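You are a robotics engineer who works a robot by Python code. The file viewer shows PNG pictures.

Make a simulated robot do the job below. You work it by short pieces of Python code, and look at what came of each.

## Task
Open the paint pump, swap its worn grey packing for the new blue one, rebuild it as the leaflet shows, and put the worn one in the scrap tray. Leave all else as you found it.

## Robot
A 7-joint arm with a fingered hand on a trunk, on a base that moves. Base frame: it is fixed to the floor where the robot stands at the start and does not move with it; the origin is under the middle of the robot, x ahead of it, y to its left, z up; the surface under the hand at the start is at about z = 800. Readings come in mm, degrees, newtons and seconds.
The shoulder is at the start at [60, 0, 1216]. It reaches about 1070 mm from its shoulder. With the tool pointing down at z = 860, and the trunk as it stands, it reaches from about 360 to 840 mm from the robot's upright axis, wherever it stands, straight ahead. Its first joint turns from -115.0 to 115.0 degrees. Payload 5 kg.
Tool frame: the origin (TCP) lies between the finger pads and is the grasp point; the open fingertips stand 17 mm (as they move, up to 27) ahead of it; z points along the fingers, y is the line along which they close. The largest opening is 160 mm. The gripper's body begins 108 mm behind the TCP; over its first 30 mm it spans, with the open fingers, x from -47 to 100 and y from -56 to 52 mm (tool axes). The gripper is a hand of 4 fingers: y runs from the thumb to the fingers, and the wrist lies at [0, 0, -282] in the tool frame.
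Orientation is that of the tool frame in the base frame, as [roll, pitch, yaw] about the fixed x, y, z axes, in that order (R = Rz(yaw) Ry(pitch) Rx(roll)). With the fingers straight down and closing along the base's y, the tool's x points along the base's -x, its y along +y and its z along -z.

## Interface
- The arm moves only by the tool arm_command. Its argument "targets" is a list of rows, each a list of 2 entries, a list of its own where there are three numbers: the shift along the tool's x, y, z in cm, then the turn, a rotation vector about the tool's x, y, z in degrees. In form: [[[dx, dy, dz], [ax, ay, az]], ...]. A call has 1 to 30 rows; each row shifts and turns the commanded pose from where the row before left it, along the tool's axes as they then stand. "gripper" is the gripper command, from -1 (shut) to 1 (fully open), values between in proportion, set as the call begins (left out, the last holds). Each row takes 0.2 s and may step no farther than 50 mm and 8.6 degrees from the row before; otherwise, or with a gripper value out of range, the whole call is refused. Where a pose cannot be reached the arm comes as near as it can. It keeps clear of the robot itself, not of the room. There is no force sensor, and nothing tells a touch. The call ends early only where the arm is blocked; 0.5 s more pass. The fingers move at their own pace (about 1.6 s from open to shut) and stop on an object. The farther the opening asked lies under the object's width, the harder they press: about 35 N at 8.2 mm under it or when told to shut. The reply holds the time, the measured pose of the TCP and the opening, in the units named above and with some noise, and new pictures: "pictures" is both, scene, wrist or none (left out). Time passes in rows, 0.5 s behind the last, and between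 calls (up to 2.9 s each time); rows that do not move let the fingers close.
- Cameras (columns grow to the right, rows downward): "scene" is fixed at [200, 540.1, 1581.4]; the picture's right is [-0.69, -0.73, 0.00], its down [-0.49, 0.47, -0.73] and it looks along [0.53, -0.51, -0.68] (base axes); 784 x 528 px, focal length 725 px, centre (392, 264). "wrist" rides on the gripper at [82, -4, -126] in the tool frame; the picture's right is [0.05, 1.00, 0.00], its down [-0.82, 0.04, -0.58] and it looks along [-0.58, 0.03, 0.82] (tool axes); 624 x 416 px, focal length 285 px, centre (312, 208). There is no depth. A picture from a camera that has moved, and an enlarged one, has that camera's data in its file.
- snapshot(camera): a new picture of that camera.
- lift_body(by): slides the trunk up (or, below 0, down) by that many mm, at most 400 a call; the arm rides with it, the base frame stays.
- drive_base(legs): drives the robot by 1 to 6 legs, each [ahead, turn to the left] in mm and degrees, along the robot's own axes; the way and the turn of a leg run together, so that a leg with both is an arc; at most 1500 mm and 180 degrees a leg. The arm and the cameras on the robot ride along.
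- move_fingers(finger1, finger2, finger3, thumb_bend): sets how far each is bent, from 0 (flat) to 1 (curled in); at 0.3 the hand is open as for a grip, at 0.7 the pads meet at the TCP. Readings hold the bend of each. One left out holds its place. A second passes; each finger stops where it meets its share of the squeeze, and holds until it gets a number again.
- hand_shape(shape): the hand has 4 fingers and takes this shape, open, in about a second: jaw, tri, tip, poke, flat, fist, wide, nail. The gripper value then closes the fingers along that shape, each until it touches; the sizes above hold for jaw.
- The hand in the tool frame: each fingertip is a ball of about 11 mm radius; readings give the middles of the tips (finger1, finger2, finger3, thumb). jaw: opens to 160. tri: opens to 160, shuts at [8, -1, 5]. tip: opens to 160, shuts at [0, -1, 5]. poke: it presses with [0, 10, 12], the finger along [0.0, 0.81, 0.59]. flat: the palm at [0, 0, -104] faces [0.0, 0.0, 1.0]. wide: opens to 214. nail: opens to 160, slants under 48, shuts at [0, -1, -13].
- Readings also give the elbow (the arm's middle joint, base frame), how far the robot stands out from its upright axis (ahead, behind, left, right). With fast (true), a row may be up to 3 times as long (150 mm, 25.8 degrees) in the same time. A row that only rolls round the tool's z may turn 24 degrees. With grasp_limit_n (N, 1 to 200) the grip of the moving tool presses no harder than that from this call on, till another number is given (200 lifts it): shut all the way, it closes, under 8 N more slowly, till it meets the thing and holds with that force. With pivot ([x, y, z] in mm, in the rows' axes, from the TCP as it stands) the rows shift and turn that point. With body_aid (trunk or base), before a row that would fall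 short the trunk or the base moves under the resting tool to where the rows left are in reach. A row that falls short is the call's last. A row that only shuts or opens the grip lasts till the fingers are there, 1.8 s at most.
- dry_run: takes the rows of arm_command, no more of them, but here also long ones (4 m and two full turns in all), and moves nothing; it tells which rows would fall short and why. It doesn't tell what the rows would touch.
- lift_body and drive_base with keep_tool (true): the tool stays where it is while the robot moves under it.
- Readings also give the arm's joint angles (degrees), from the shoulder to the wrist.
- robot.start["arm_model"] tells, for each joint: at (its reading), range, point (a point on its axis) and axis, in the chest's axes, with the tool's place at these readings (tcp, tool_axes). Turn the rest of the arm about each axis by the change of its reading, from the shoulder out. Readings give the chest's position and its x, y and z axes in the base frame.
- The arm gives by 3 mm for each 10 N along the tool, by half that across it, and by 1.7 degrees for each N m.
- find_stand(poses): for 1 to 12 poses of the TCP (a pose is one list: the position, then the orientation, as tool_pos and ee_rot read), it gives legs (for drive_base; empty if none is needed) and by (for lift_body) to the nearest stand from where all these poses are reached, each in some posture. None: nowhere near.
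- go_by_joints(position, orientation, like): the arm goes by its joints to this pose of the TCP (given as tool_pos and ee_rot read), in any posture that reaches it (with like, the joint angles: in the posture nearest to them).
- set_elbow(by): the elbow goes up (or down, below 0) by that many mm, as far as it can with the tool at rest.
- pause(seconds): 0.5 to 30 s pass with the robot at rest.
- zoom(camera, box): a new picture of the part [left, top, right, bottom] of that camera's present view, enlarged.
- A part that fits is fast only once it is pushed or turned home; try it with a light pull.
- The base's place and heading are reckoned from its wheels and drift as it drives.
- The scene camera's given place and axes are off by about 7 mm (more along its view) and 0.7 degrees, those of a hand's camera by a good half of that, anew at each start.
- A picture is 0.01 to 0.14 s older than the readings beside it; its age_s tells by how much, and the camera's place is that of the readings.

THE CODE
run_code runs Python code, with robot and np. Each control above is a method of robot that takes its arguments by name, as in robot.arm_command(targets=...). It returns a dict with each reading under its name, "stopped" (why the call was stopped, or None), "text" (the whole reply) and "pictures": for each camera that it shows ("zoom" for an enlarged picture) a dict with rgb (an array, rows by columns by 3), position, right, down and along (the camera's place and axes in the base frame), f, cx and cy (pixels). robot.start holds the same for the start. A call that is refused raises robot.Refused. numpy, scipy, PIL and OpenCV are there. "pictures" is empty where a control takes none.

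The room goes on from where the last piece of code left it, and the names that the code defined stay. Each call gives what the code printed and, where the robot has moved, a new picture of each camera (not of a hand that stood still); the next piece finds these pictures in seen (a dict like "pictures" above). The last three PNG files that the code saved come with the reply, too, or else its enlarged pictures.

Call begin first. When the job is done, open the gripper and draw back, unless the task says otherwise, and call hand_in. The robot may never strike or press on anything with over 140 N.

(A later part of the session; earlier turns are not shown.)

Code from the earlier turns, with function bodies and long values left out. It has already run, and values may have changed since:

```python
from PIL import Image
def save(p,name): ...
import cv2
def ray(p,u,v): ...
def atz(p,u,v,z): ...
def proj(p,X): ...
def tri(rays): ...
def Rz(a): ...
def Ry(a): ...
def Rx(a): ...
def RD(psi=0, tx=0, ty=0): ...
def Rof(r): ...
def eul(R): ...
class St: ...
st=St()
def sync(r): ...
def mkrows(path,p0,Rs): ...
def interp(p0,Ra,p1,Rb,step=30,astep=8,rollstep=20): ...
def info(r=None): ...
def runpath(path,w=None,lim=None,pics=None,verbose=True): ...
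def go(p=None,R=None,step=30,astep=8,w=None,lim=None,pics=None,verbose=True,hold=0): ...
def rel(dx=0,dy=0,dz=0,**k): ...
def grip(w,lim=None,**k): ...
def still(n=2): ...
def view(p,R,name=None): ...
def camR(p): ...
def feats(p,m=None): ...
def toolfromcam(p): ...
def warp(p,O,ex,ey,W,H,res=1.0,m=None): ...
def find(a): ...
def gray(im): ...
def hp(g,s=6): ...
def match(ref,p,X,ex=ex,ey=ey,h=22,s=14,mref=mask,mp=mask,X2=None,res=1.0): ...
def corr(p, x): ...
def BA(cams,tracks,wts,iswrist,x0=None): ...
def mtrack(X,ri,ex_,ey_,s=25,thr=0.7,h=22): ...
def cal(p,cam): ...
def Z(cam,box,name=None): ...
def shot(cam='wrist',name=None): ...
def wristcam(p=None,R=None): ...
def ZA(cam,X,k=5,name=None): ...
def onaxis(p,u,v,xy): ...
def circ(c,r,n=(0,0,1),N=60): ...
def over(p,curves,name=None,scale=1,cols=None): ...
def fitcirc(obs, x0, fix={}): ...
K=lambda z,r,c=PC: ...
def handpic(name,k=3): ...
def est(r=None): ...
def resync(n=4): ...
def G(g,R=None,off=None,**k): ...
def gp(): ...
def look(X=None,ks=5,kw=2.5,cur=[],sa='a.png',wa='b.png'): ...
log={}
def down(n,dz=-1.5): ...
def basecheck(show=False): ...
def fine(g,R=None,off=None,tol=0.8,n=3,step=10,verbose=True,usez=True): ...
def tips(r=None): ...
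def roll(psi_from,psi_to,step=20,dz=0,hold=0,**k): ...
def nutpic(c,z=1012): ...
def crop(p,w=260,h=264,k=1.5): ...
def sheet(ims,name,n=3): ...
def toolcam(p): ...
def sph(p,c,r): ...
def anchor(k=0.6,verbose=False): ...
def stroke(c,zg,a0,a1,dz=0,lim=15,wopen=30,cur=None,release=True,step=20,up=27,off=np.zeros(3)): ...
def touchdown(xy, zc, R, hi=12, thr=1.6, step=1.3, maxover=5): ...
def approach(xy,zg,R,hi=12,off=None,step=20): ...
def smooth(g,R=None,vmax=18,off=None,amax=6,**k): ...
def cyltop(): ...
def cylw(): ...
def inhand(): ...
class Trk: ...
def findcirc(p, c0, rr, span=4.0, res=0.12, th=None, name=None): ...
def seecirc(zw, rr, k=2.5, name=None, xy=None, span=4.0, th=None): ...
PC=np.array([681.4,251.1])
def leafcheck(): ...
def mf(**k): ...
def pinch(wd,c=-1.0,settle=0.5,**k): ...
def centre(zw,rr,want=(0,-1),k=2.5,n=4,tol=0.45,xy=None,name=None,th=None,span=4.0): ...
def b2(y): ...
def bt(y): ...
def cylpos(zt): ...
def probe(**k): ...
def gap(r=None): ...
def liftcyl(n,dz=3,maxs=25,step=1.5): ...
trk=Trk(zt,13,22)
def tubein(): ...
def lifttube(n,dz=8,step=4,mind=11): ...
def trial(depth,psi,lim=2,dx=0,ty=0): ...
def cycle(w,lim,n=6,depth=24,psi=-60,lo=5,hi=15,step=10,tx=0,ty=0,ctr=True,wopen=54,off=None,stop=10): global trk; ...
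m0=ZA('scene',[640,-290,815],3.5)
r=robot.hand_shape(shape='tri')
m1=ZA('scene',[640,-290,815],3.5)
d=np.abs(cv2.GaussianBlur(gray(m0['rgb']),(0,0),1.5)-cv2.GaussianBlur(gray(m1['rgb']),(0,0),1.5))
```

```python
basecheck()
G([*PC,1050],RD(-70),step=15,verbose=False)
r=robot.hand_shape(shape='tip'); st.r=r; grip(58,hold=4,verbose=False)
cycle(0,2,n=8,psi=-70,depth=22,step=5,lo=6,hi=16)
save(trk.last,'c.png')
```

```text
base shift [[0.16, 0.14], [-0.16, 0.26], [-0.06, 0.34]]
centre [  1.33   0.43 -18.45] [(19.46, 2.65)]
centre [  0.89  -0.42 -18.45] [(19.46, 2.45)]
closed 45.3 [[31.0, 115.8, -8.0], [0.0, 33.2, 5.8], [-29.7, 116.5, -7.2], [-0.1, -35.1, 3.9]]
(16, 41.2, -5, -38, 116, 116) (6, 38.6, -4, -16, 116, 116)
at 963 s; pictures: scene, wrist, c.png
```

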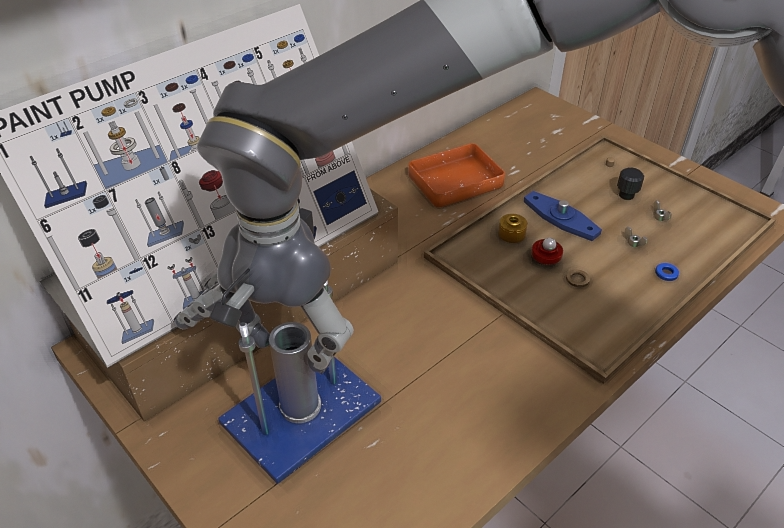

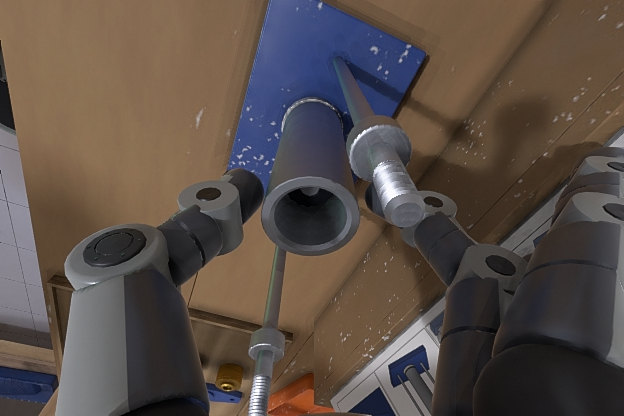

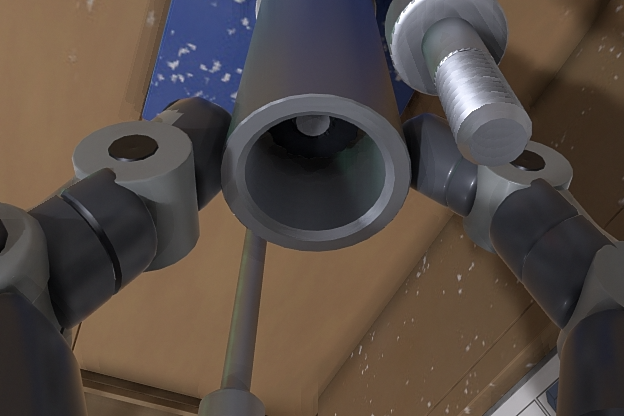

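```python
G([*PC,950.8-8],RD(-70),step=8,hold=1,verbose=False); anchor(0.6)
grip(0,lim=2,hold=8,verbose=False); print('closed',gap(),st.r['width'])
for i in range(4):
    r=rel(dz=-4,step=2,hold=1,verbose=False); print('slide',gap(),r['width'],'arm',est()[0]-st.p,cylpos(est()[0][2]-950.8)[:2])
r=robot.pause(seconds=2); print('pause',gap(r))
grip(0,lim=1.5,hold=8,verbose=False); print('lim1.5',gap(),st.r['width'],'arm',est()[0]-st.p)
grip(0,lim=2,hold=8,verbose=False); print('lim2',gap(),st.r['width'])
save(inhand(),'c.png')
```

```text
closed 42.6 41.6
slide 42.6 42.0 arm [ 0.13  0.26 -0.02] [ 0.94 -1.38]
slide 42.6 42.9 arm [-0.25 -0.27  0.3 ] [ 0.94 -0.9 ]
slide 43.5 43.1 arm [-0.33 -2.17  0.56] [ 1.54 -0.9 ]
slide 43.5 43.1 arm [-1.18 -0.76  1.1 ] [ 2.14 -0.84]
pause 43.5
lim1.5 43.5 42.9 arm [-0.45 -1.05  0.72]
lim2 43.5 42.9
at 976 s; pictures: scene, wrist, c.png
```

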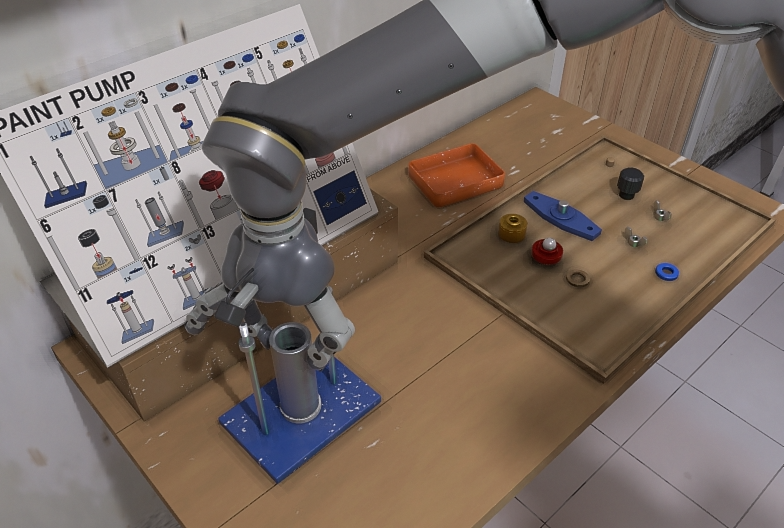

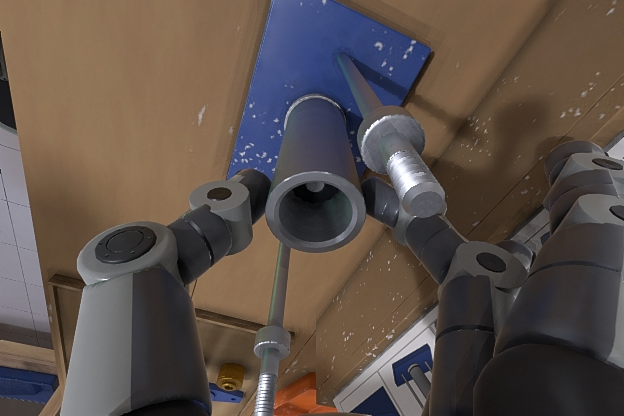

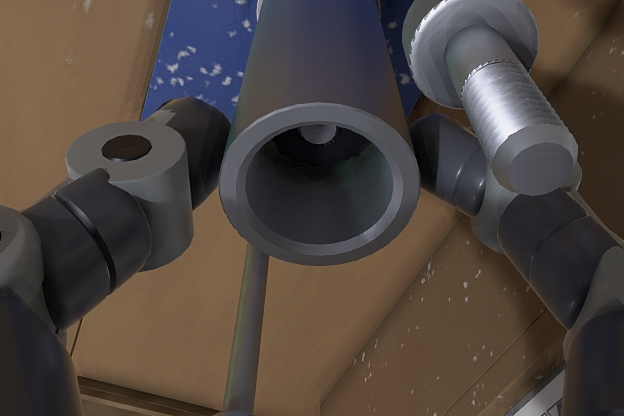

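```python
def st_(tag):
    q,Q=est(); c=cylpos(q[2]-950.8); print(tag,'gap',gap(),st.r['width'],'arm',(st.R.T@(q-st.p)),'cyl',c[:2])
grip(0,lim=4,hold=4,verbose=False); p0=st.p.copy(); R_=st.R.copy()
for d in ([1.5,0],[3,0],[0,0],[-1.5,0],[-3,0],[0,0],[0,1.5],[0,3],[0,0],[0,-1.5],[0,-3],[0,0]):
    go(p0+R_@np.array([*d,0]),hold=1,verbose=False); st_(d)
    if gap()<36: break
else:
    for a in (-60,-50,-60,-70,-80,-70):
        go(R=RD(a),astep=4,hold=1,verbose=False); st_(a)
        if gap()<36: break
save(inhand(),'c.png')
```

```text
[1.5, 0] gap 37.4 37.6 arm [-0.02 -1.35 -0.59] cyl [ 0.22 -1.2 ]
[3, 0] gap 40.1 38.6 arm [ 0.04 -0.13 -2.28] cyl [-1.04 -1.14]
[0, 0] gap 37.4 37.0 arm [ 2.4  -0.09 -1.78] cyl [-2.  -0.9]
[-1.5, 0] gap 35.2 36.3 arm [ 1.24 -0.86 -0.68] cyl [-0.86 -0.78]
at 980 s; pictures: scene, wrist, c.png
```

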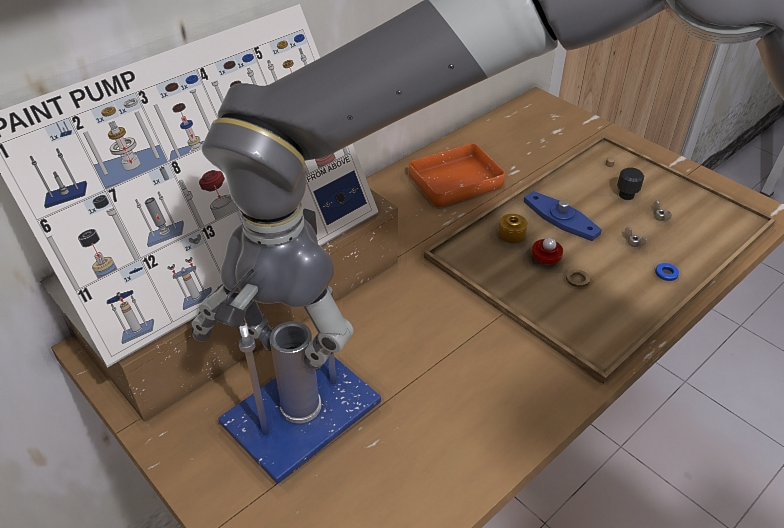

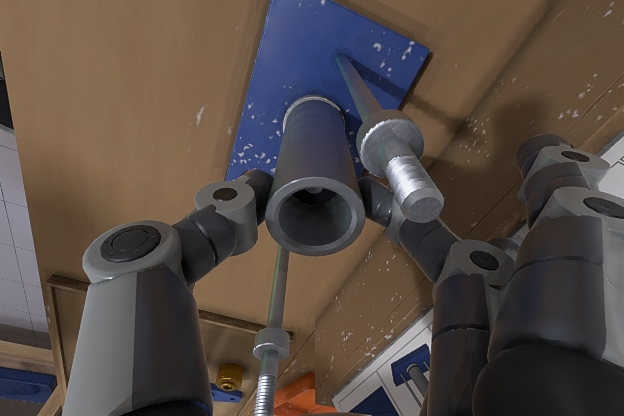

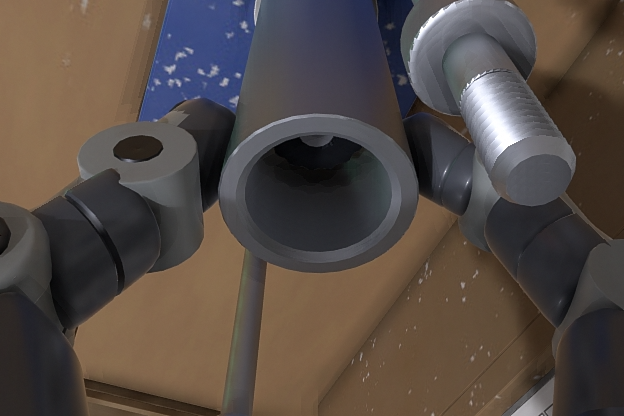

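```python
grip(54,hold=2,verbose=False)
def trialx(xw_,lim=7):
    for i in range(4):
        c=cylpos(est()[0][2]-950.8); d=c[:2]-[xw_,-1]
        if abs(d[0])<0.3 and abs(d[1])<1: break
        go(st.p+st.R@np.array([*(0.8*d),0]),hold=1,verbose=False)
    else: c=cylpos(est()[0][2]-950.8)
    grip(0,lim=lim,hold=6,verbose=False); g=gap(); c2=cylpos(c[2])
    print('before',c[:2],'after',c2[:2],'gap',g,st.r['width'])
    grip(54,hold=1,verbose=False)
anchor(0.6); G([*PC,930],RD(-70),hold=1,verbose=False)
for xw_ in (0,0,0,0,0,0,2.5,2.5,2.5,-2.5,-2.5,-2.5): trialx(xw_)
```

```text
before [ 0.58 -1.2 ] after [ 0.34 -1.32] gap 42.8 42.6
before [-0.74 -1.2 ] after [-0.68 -1.14] gap 41.5 41.8
before [ 0.1  -0.78] after [-0.14 -0.96] gap 41.6 43.1
before [-0.62 -1.02] after [-0.92 -1.2 ] gap 42.2 42.9
before [-0.68 -1.2 ] after [-0.74 -1.32] gap 42.2 41.8
before [-0.14 -1.26] after [-0.2  -1.26] gap 41.6 41.3
before [ 2.74 -0.84] after [ 2.26 -1.08] gap 40.7 42.8
before [ 2.62 -0.9 ] after [ 2.32 -1.08] gap 41.3 42.8
before [ 2.56 -0.96] after [ 2.32 -1.2 ] gap 41.9 42.5
before [-2.3  -0.48] after [-2.24 -0.84] gap 41.5 41.8
before [-2.6 -0.9] after [-2.96 -1.32] gap 42.2 41.6
before [-2.66 -1.2 ] after [-3.02 -1.32] gap 41.5 42.2
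at 1047 s; pictures: scene, wrist, 1608_zoom.png, 1611_zoom.png, 1613_zoom.png
```

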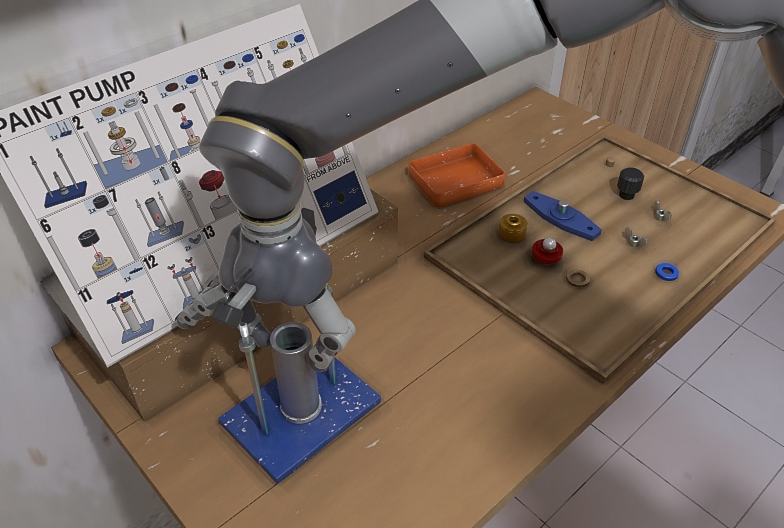

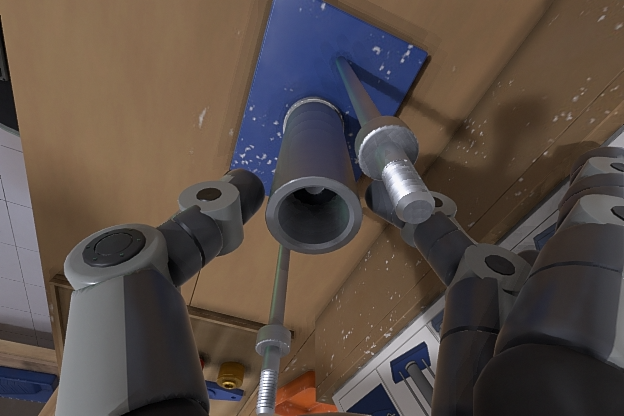

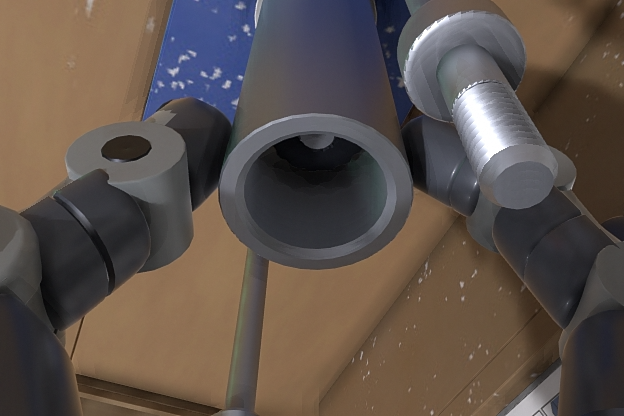

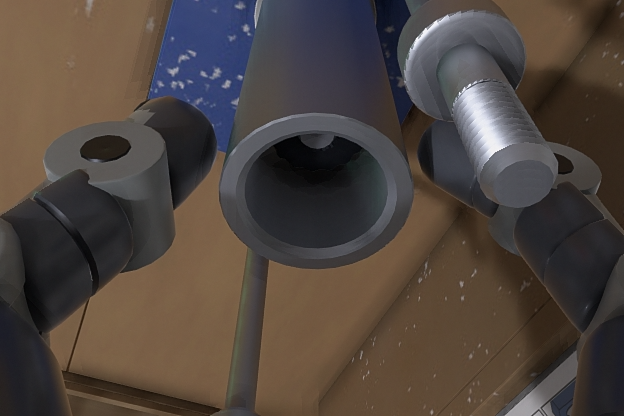

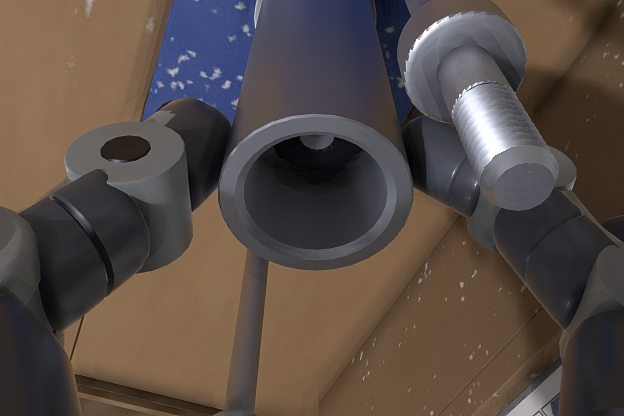

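```python
from datetime import datetime
import inspect
a=shot('wrist','a.png'); b=ZA('scene',[*PC,920],4,'b.png'); c=shot('scene','c.png')
```

```text
at 1047 s; pictures: a.png, b.png, c.png
```

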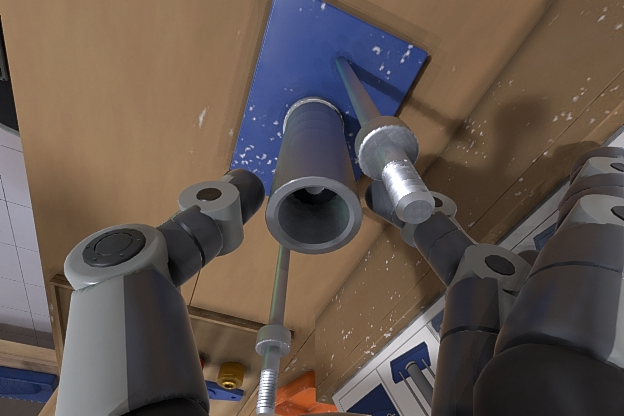

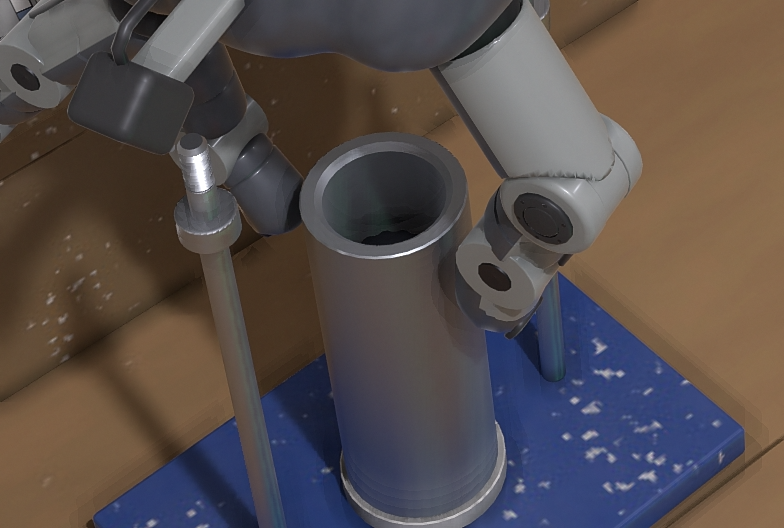

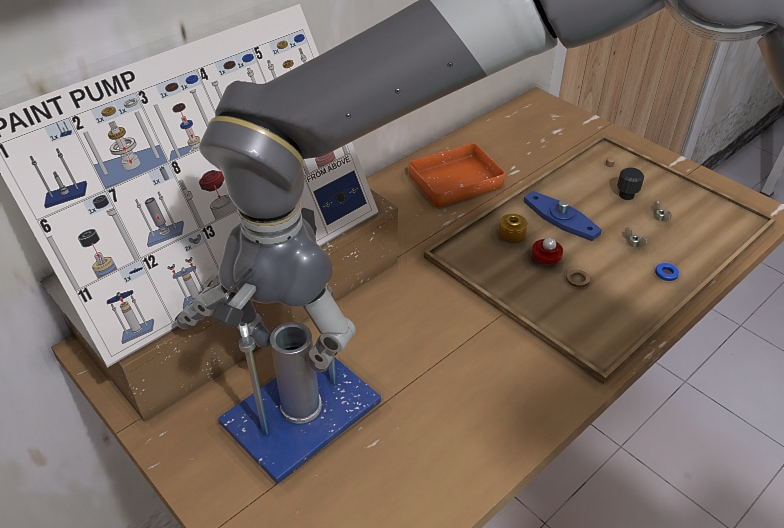

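```python
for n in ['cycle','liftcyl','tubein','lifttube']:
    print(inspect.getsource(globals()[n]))
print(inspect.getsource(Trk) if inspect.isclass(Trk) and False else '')
G([*PC,924],RD(-70),step=4,hold=1); anchor(0.6,True)
c=centre(950.8,(18.8,20.4),want=(0,-1),k=2.5,name='a.png')
print(gp(),st.r['fingertips'])
```

```text
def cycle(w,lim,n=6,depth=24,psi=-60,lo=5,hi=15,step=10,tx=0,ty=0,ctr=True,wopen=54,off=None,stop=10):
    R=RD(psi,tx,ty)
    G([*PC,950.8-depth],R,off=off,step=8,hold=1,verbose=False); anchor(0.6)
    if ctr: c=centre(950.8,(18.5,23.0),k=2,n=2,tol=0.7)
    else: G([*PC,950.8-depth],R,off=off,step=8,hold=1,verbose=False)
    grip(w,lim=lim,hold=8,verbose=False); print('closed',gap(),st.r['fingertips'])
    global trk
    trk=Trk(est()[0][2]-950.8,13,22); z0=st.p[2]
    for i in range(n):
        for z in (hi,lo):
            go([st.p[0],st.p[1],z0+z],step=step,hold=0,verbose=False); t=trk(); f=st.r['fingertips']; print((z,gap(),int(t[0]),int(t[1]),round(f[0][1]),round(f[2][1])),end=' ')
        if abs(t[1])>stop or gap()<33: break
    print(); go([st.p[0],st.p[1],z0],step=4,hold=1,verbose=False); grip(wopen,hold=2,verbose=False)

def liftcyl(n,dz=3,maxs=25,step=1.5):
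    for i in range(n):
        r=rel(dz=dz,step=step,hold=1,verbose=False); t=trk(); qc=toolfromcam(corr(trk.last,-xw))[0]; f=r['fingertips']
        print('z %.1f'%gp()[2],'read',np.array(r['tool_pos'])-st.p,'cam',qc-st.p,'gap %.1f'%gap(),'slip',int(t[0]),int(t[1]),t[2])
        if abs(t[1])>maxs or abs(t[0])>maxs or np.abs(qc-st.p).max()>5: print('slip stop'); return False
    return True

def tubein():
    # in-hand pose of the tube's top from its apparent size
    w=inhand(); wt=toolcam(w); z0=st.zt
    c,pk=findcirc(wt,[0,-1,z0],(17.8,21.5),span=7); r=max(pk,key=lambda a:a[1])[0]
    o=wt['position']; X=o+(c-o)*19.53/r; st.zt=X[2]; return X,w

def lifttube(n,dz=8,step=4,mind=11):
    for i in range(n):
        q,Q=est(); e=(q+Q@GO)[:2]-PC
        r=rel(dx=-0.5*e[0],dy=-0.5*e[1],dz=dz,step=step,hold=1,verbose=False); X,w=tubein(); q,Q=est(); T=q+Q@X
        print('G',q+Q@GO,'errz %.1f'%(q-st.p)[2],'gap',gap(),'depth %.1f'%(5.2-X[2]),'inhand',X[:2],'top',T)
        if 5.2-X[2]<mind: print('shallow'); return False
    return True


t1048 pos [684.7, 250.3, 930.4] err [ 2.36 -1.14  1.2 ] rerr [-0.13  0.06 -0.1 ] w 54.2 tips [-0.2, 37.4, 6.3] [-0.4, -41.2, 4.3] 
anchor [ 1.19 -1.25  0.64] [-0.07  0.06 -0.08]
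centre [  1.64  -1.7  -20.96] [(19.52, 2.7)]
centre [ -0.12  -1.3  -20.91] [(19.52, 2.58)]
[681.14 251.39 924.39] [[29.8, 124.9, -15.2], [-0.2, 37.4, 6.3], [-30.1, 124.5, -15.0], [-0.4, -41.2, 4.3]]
at 1049 s; pictures: scene, wrist, a.png
```

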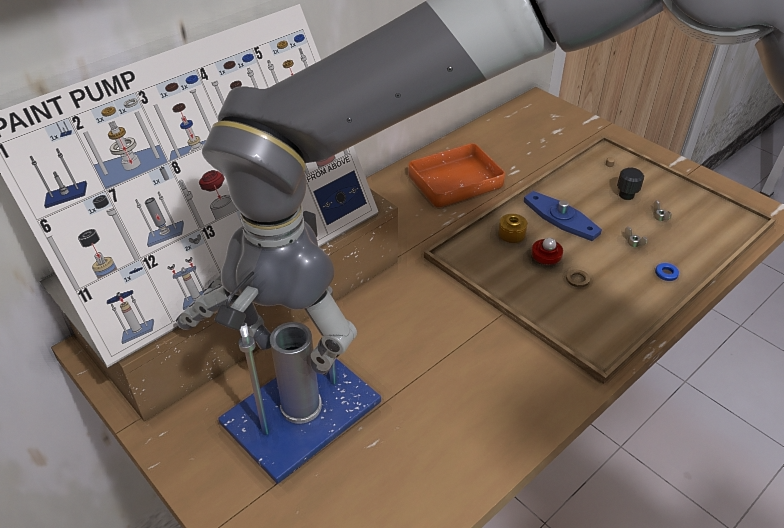

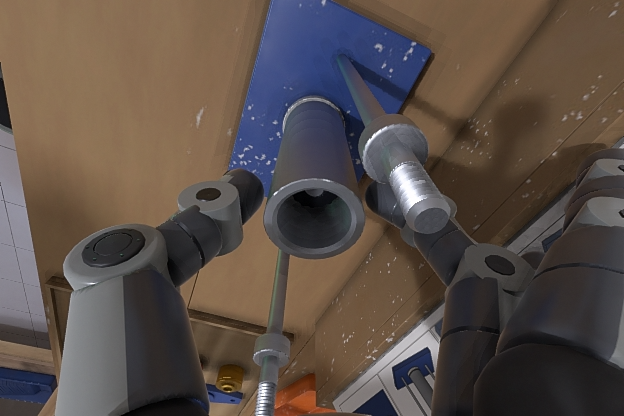

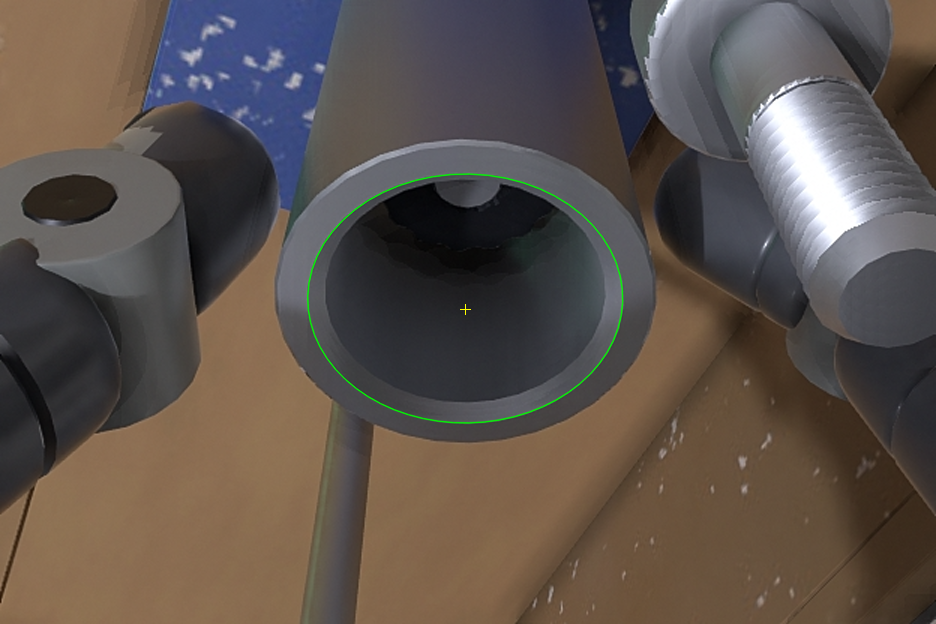

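```python
def body(by):
    r=robot.lift_body(by=by); st.r=r; st.p=st.p+np.array([0,0,by]); 
    if r['stopped']: print('STOP',r['stopped'])
    return r
s0=ZA('scene',[*PC,890],4)
grip(0,lim=12,hold=8); print(gap(),st.r['fingertips'])
st.zt=-21; X,w=tubein(); print(X)
s1=ZA('scene',[*PC,890],4)
for i in range(4):
    t0=st.r['time']; r=body(8); X,w=tubein(); print(r['time']-t0,r['tool_pos'],gap(),X,r['fingertips'][1],r['fingertips'][3],r['chest position'])
    if gap()<39: break
s2=ZA('scene',[*PC,890],4,'b.png')
```

```text
t1052 pos [681.1, 252.2, 930.6] err [-0.98  0.46  1.02] rerr [-0.11  0.04 -0.07] w 40.5 tips [-0.5, 29.8, 6.7] [0.3, -34.1, 4.8] 
40.9 [[29.8, 93.7, 3.8], [-0.5, 29.8, 6.7], [-30.8, 95.0, 4.2], [0.3, -34.1, 4.8]]
[  0.19  -1.24 -21.37]
0.8999999999998636 [683.4, 252.0, 938.4] 36.7 [  0.06  -2.05 -17.8 ] [-0.3, 26.9, 5.5] [0.4, -32.8, 3.9] [1.2, 0.8, 1224.3]
at 1053 s; pictures: scene, wrist, b.png
```

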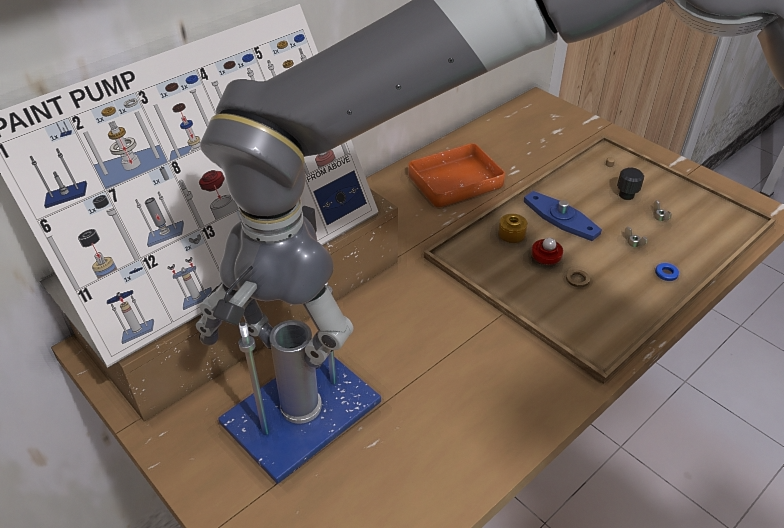

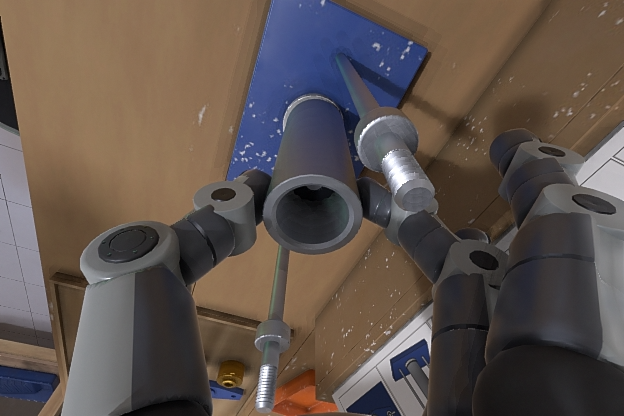

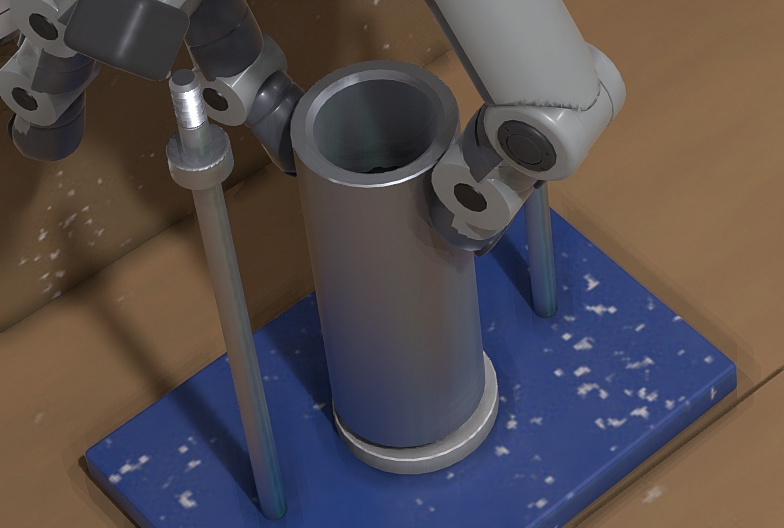

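```python
def rep(tag=''):
    X,w=tubein(); f=st.r['fingertips']; print(tag,'gap',gap(),'w',st.r['width'],'X',X,f[1],f[3],f[0],st.r['bend'])
for i in range(3):
    st.r=robot.pause(seconds=1); rep('pause')
grip(0,lim=6,hold=5,verbose=False); rep('lim6')
grip(0,lim=12,hold=5,verbose=False); rep('lim12')
grip(36,lim=200,hold=5,verbose=False); rep('w36')
st.r=robot.pause(seconds=2); rep('pause')
print({k:(list(v.keys()) if isinstance(v,dict) else type(v)) for k,v in log.items()})
```

```text
pause gap 36.7 w 37.8 X [  0.37  -1.95 -18.18] [-0.3, 26.9, 5.5] [0.4, -32.8, 3.9] [29.8, 93.7, 3.8] [0.27, 0.62, 0.27, 0.6]
pause gap 36.7 w 37.8 X [  0.17  -1.93 -17.9 ] [-0.3, 26.9, 5.5] [0.4, -32.8, 3.9] [29.8, 93.7, 3.8] [0.27, 0.62, 0.27, 0.6]
pause gap 36.7 w 37.8 X [ -0.07  -1.93 -17.63] [-0.3, 26.9, 5.5] [0.4, -32.8, 3.9] [29.8, 93.7, 3.8] [0.27, 0.62, 0.27, 0.6]
lim6 gap 35.9 w 36.3 X [ -0.21  -0.82 -16.68] [0.0, 28.9, 6.8] [0.6, -30.0, 4.2] [29.8, 93.7, 3.8] [0.27, 0.61, 0.27, 0.6]
lim12 gap 35.4 w 35.8 X [ -0.05  -0.76 -17.07] [-0.3, 28.4, 6.5] [0.6, -30.0, 4.2] [30.3, 94.8, 4.9] [0.27, 0.61, 0.27, 0.6]
w36 gap 39.2 w 37.1 X [  0.31  -0.5  -13.35] [-0.3, 30.3, 6.8] [0.8, -31.9, 3.6] [30.3, 94.8, 4.9] [0.27, 0.6, 0.27, 0.6]
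pause gap 38.1 w 36.9 X [  0.17  -1.57 -13.06] [0.1, 29.2, 7.4] [0.8, -31.9, 3.6] [29.5, 94.7, 3.9] [0.27, 0.61, 0.17, 0.6]
{'knob': ['g', 'psi', 'w', 's0', 's1', 'w1', 's2', 'mat', 'wm'], 'stud': ['position', 'right', 'down', 'along', 'f', 'cx', 'cy', 'age_s', 'rgb', 'cam'], 'nutR_free': ['position', 'right', 'down', 'along', 'f', 'cx', 'cy', 'age_s', 'rgb', 'cam'], 'nutR_clear': ['position', 'right', 'down', 'along', 'f', 'cx', 'cy', 'age_s', 'rgb', 'cam'], 'nutR_w': ['position', 'right', 'down', 'along', 'f', 'cx', 'cy', 'age_s', 'rgb', 'cam'], 'rodR': ['position', 'right', 'down', 'along', 'f', 'cx', 'cy', 'age_s', 'rgb', 'cam'], 'nutR': ['mat', 'w'], 'nutL': ['mat', 'w'], 'yoke_s': ['position', 'right', 'down', 'along', 'f', 'cx', 'cy', 'age_s', 'rgb', 'cam'], 'yoke_w': ['position', 'right', 'down', 'along', 'f', 'cx', 'cy', 'age_s', 'rgb', 'cam'], 'yoke_g': <class 'numpy.ndarray'>, 'yoke_w0': ['position', 'right', 'down', 'along', 'f', 'cx', 'cy', 'age_s', 'rgb', 'cam'], 'yoke_s1': ['position', 'right', 'down', 'along', 'f', 'cx', 'cy', 'age_s', 'rgb', 'cam'], 'yoke_s2': ['position', 'right', 'down', 'along', 'f', 'cx', 'cy', 'age_s', 'rgb', 'cam'], 'yoke_w2': ['position', 'right', 'down', 'along', 'f', 'cx', 'cy', 'age_s', 'rgb', 'cam'], 'cap_s': ['position', 'right', 'down', 'along', 'f', 'cx', 'cy', 'age_s', 'rgb', 'cam'], 'yoke': ['mat', 'w'], 'cap': ['g', 'psi', 'w0', 's0', 's1', 'w1', 's2', 'mat', 'wm'], 'ball_s': ['position', 'right', 'down', 'along', 'f', 'cx', 'cy', 'age_s', 'rgb', 'cam'], 'seat': ['g', 'psi', 'w0', 's0', 's1', 'w1', 's2', 's3', 'w3', 'mat', 'wm'], 'cyl_s': ['position', 'right', 'down', 'along', 'f', 'cx', 'cy', 'age_s', 'rgb', 'cam'], 'cyl': ['g', 'psi', 'w0', 'sA']}
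at 1062 s; pictures: scene, wrist, 1644_zoom.png, 1646_zoom.png, 1648_zoom.png
```

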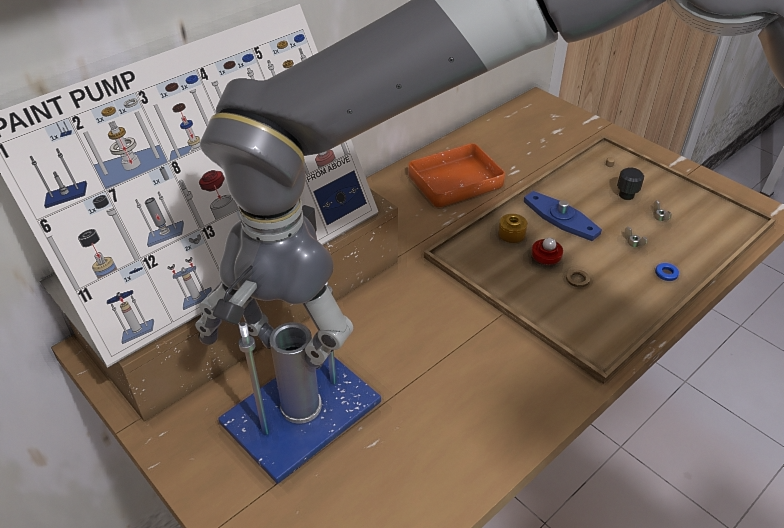

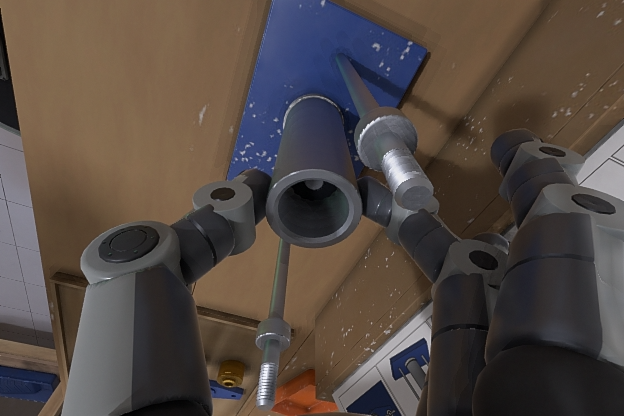

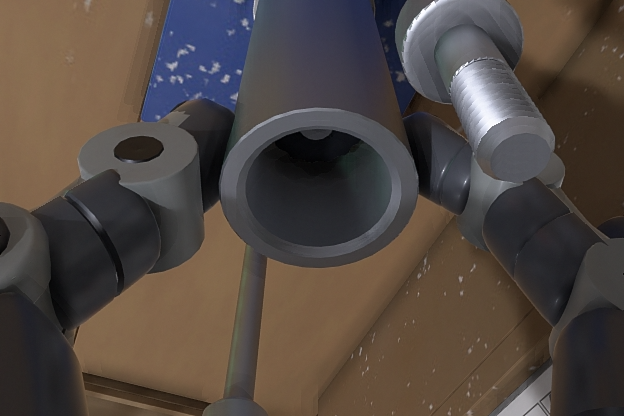

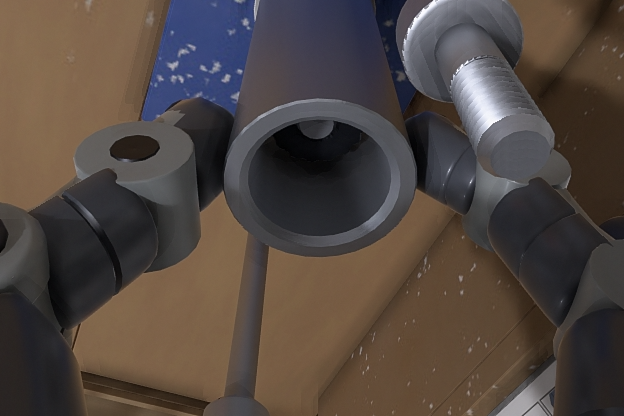

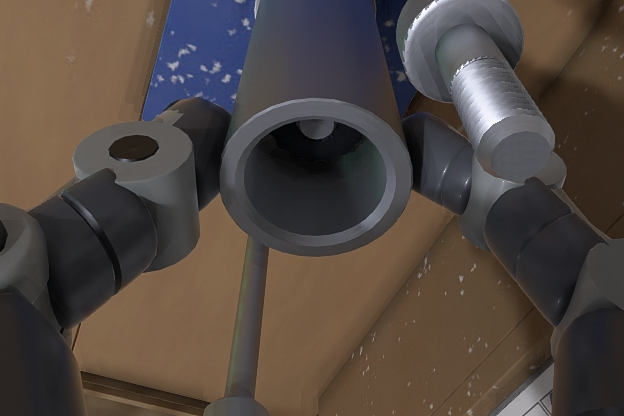

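```python
grip(0,lim=12,hold=6,verbose=False); rep('lim12')
for i in range(6):
    for by in ((10,) if i==0 else (-6,6)):
        body(by); rep('%d %+d'%(i,by))
    if st.zt>-7: break
```

```text
lim12 gap 36.5 w 36.8 X [  0.25  -1.18 -13.46] [0.0, 27.6, 7.1] [0.8, -31.9, 3.6] [29.5, 94.7, 3.9] [0.27, 0.61, 0.27, 0.6]
0 +10 gap 36.5 w 36.7 X [  0.11  -1.15 -13.17] [0.0, 27.6, 7.1] [0.8, -31.9, 3.6] [29.5, 94.7, 3.9] [0.27, 0.61, 0.27, 0.6]
1 -6 gap 36.5 w 36.7 X [ -0.13  -1.15 -12.88] [0.0, 27.6, 7.1] [0.8, -31.9, 3.6] [29.5, 94.7, 3.9] [0.27, 0.61, 0.27, 0.6]
1 +6 gap 36.5 w 36.7 X [  0.19  -1.18 -13.29] [0.0, 27.6, 7.1] [0.8, -31.9, 3.6] [29.5, 94.7, 3.9] [0.27, 0.61, 0.27, 0.6]
2 -6 gap 37.1 w 36.0 X [  0.11  -0.73 -13.  ] [-0.1, 29.4, 7.2] [0.3, -30.7, 4.0] [29.5, 94.7, 3.9] [0.27, 0.61, 0.28, 0.6]
2 +6 gap 37.1 w 36.0 X [ -0.07  -0.67 -12.71] [-0.1, 29.4, 7.2] [0.3, -30.7, 4.0] [29.5, 94.7, 3.9] [0.27, 0.61, 0.28, 0.6]
3 -6 gap 37.1 w 36.0 X [ -0.31  -0.73 -12.42] [-0.1, 29.4, 7.2] [0.3, -30.7, 4.0] [29.5, 94.7, 3.9] [0.27, 0.61, 0.28, 0.6]
3 +6 gap 37.1 w 36.0 X [  0.01  -0.7  -12.82] [-0.1, 29.4, 7.2] [0.3, -30.7, 4.0] [29.5, 94.7, 3.9] [0.27, 0.61, 0.28, 0.6]
4 -6 gap 37.1 w 36.0 X [ -0.19  -0.67 -12.54] [-0.1, 29.4, 7.2] [0.3, -30.7, 4.0] [29.5, 94.7, 3.9] [0.27, 0.61, 0.28, 0.6]
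4 +6 gap 37.1 w 36.0 X [  0.13  -0.7  -12.94] [-0.1, 29.4, 7.2] [0.3, -30.7, 4.0] [29.5, 94.7, 3.9] [0.27, 0.61, 0.28, 0.6]
5 -6 gap 37.1 w 36.0 X [ -0.07  -0.67 -12.65] [-0.1, 29.4, 7.2] [0.3, -30.7, 4.0] [29.5, 94.7, 3.9] [0.27, 0.61, 0.28, 0.6]
5 +6 gap 37.1 w 36.0 X [  0.31  -0.7  -13.05] [-0.1, 29.4, 7.2] [0.3, -30.7, 4.0] [29.5, 94.7, 3.9] [0.27, 0.61, 0.28, 0.6]
at 1072 s; pictures: scene, wrist, 1669_zoom.png, 1671_zoom.png, 1673_zoom.png
```

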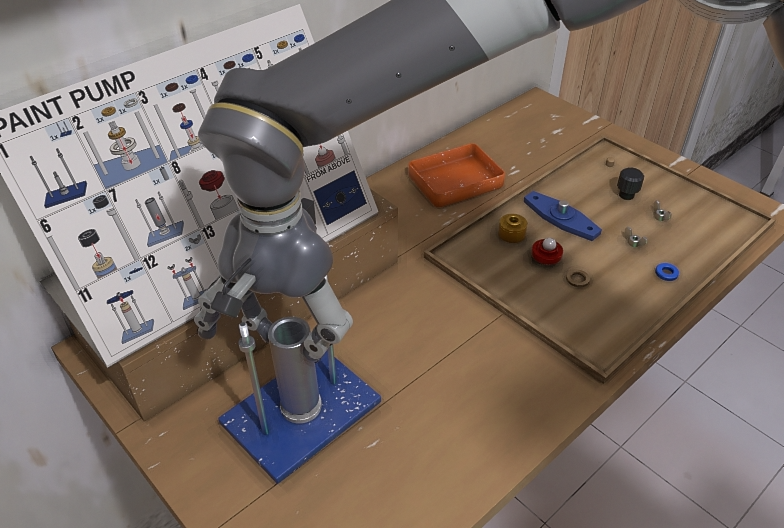

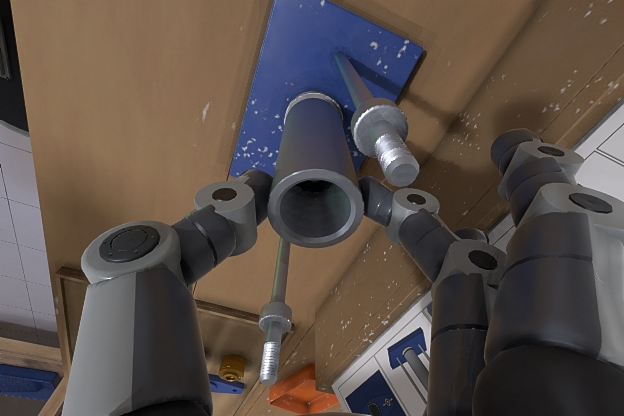

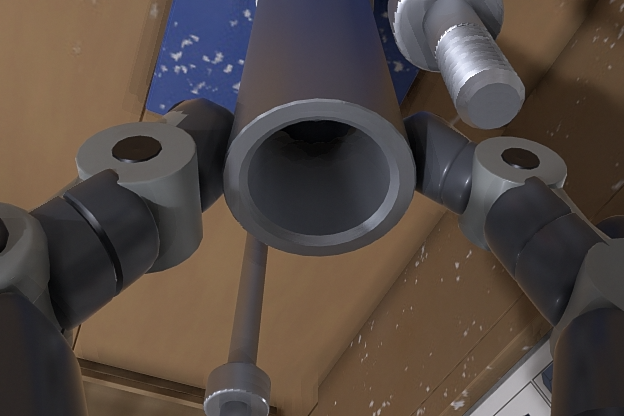

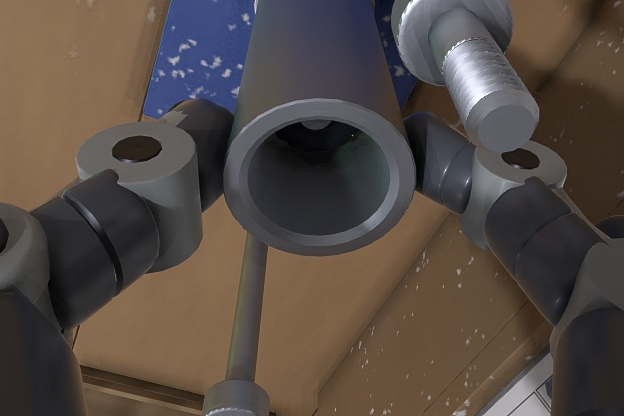

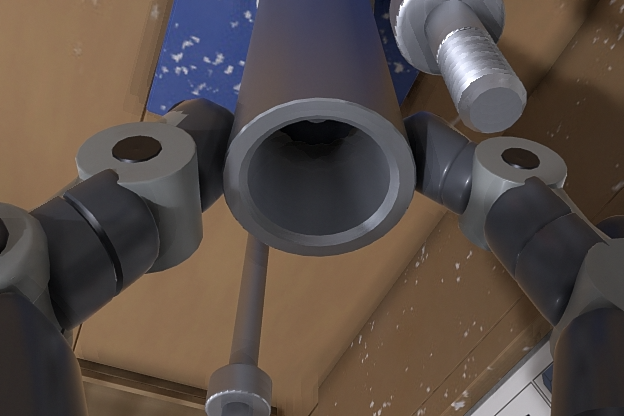

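```python
lift=10
for i in range(9):
    z0=st.zt; body(12); lift+=12; rep('lift %d'%lift)
    if st.zt-z0>2 or gap()<34: break
s2=ZA('scene',[*PC,930],3,'b.png'); print(st.r['tool_pos'],st.r['trunk travel left (down, up)'])
```

```text
lift 22 gap 37.1 w 36.0 X [ -0.01  -0.67 -12.76] [-0.1, 29.4, 7.2] [0.3, -30.7, 4.0] [29.5, 94.7, 3.9] [0.27, 0.61, 0.28, 0.6]
lift 34 gap 34.8 w 34.3 X [-0.17 -0.37 -7.39] [0.3, 27.8, 7.3] [0.1, -30.0, 2.7] [29.5, 94.7, 3.9] [0.27, 0.61, 0.28, 0.61]
[683.0, 252.7, 972.1] [-867.0, 123.0]
at 1074 s; pictures: scene, wrist, b.png
```

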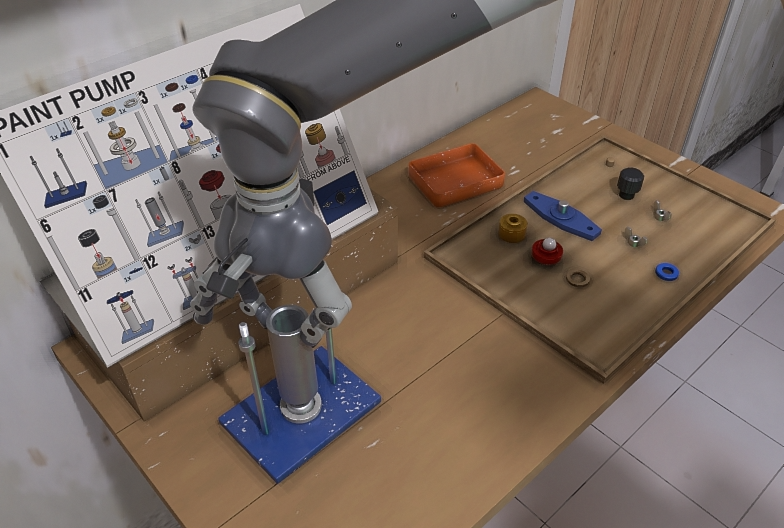

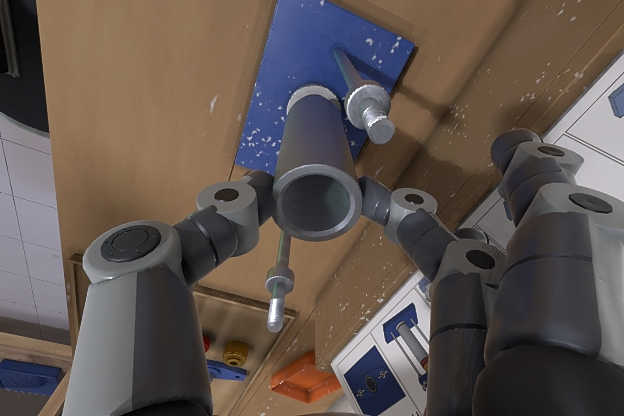

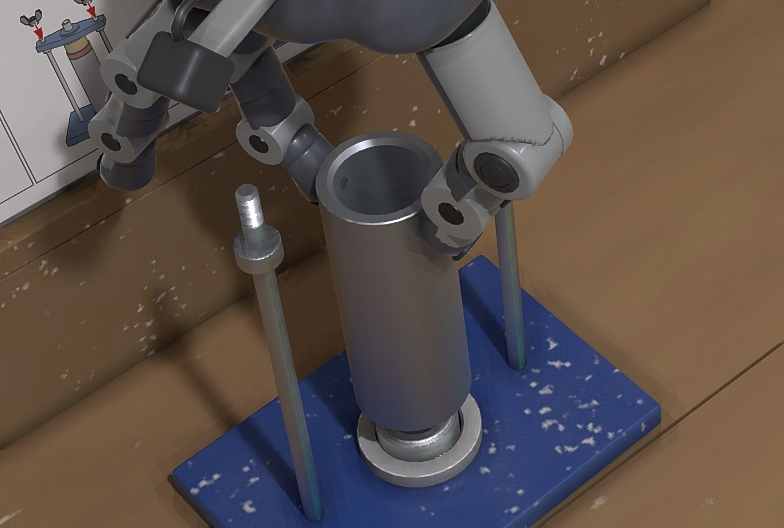

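```python
body(-14); rep('-14'); body(-15); rep('-29')
grip(56,hold=2); 
body(-13)
anchor(0.7,True)
G([*PC,1045],RD(-70),step=30); 
body(-30); rel(dz=30,step=20)
roll(-70,-269,step=24)
print(st.r['joint angles'],st.r['joints allow a turn about the tool\'s z of'],st.r['trunk travel left (down, up)'])
G([*PC,1030],RD(91),hold=1); anchor(0.7,True)
G([*PC,960],RD(91),step=20,hold=1); anchor(0.6,True)
c=centre(950.8,(18.8,20.4),want=(0,-1),k=2.5,name='a.png')
```

```text
-14 gap 34.7 w 33.3 X [-0.26 -1.   -4.86] [-0.4, 27.4, 7.7] [0.3, -30.3, 4.4] [29.5, 94.7, 3.9] [0.27, 0.62, 0.28, 0.61]
-29 gap 34.7 w 33.6 X [ 0.15 -1.21 -6.02] [-0.4, 27.4, 7.7] [0.3, -30.3, 4.4] [29.5, 94.7, 3.9] [0.27, 0.62, 0.28, 0.61]
t1077 pos [681.5, 252.8, 943.8] err [-0.58  1.06  1.22] rerr [-0.11  0.04 -0.07] w 57.2 tips [0.3, 38.9, 6.6] [-0.1, -40.8, 3.8] 
anchor [-0.77 -0.03  0.38] [-0.03  0.04 -0.03]
t1080 pos [681.0, 252.4, 1051.2] err [-1.34  0.96  1.  ] rerr [ 0.16 -0.15 -0.  ] w 57.1 tips [0.3, 38.9, 6.6] [-0.1, -40.8, 3.8] 
t1082 pos [682.0, 251.4, 1051.5] err [-0.34 -0.04  1.3 ] rerr [ 0.16 -0.15 -0.  ] w 57.1 tips [0.3, 38.9, 6.6] [-0.1, -40.8, 3.8] 
t1084 pos [681.1, 251.8, 1051.8] err [-1.24  0.36  1.6 ] rerr [ 0.4  -0.19  0.1 ] w 57.1 tips [0.3, 38.9, 6.6] [-0.1, -40.8, 3.8] 
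[-29.5, 42.9, -12.8, 69.9, -13.2, 80.2, 172.4] [70.0, -360.0] [-795.0, 195.0]
t1085 pos [679.2, 251.3, 1037.2] err [-1.2   0.22  2.  ] rerr [ 0.3  -0.19  0.4 ] w 57.1 tips [0.3, 38.9, 6.6] [-0.1, -40.8, 3.8] 
anchor [-1.43  0.74  1.71] [ 0.31 -0.22  0.4 ]
t1086 pos [682.2, 249.6, 965.0] err [ 1.8  -1.48 -0.2 ] rerr [ 0.3  -0.19  0.4 ] w 57.1 tips [0.3, 38.9, 6.6] [-0.1, -40.8, 3.8] 
anchor [ 1.11 -0.66 -0.71] [ 0.26 -0.22  0.37]
centre [-0.53 -2.17 13.69] [(19.52, 2.12)]
centre [ 0.02 -1.03 13.37] [(19.52, 2.16)]
at 1087 s; pictures: scene, wrist, a.png
```

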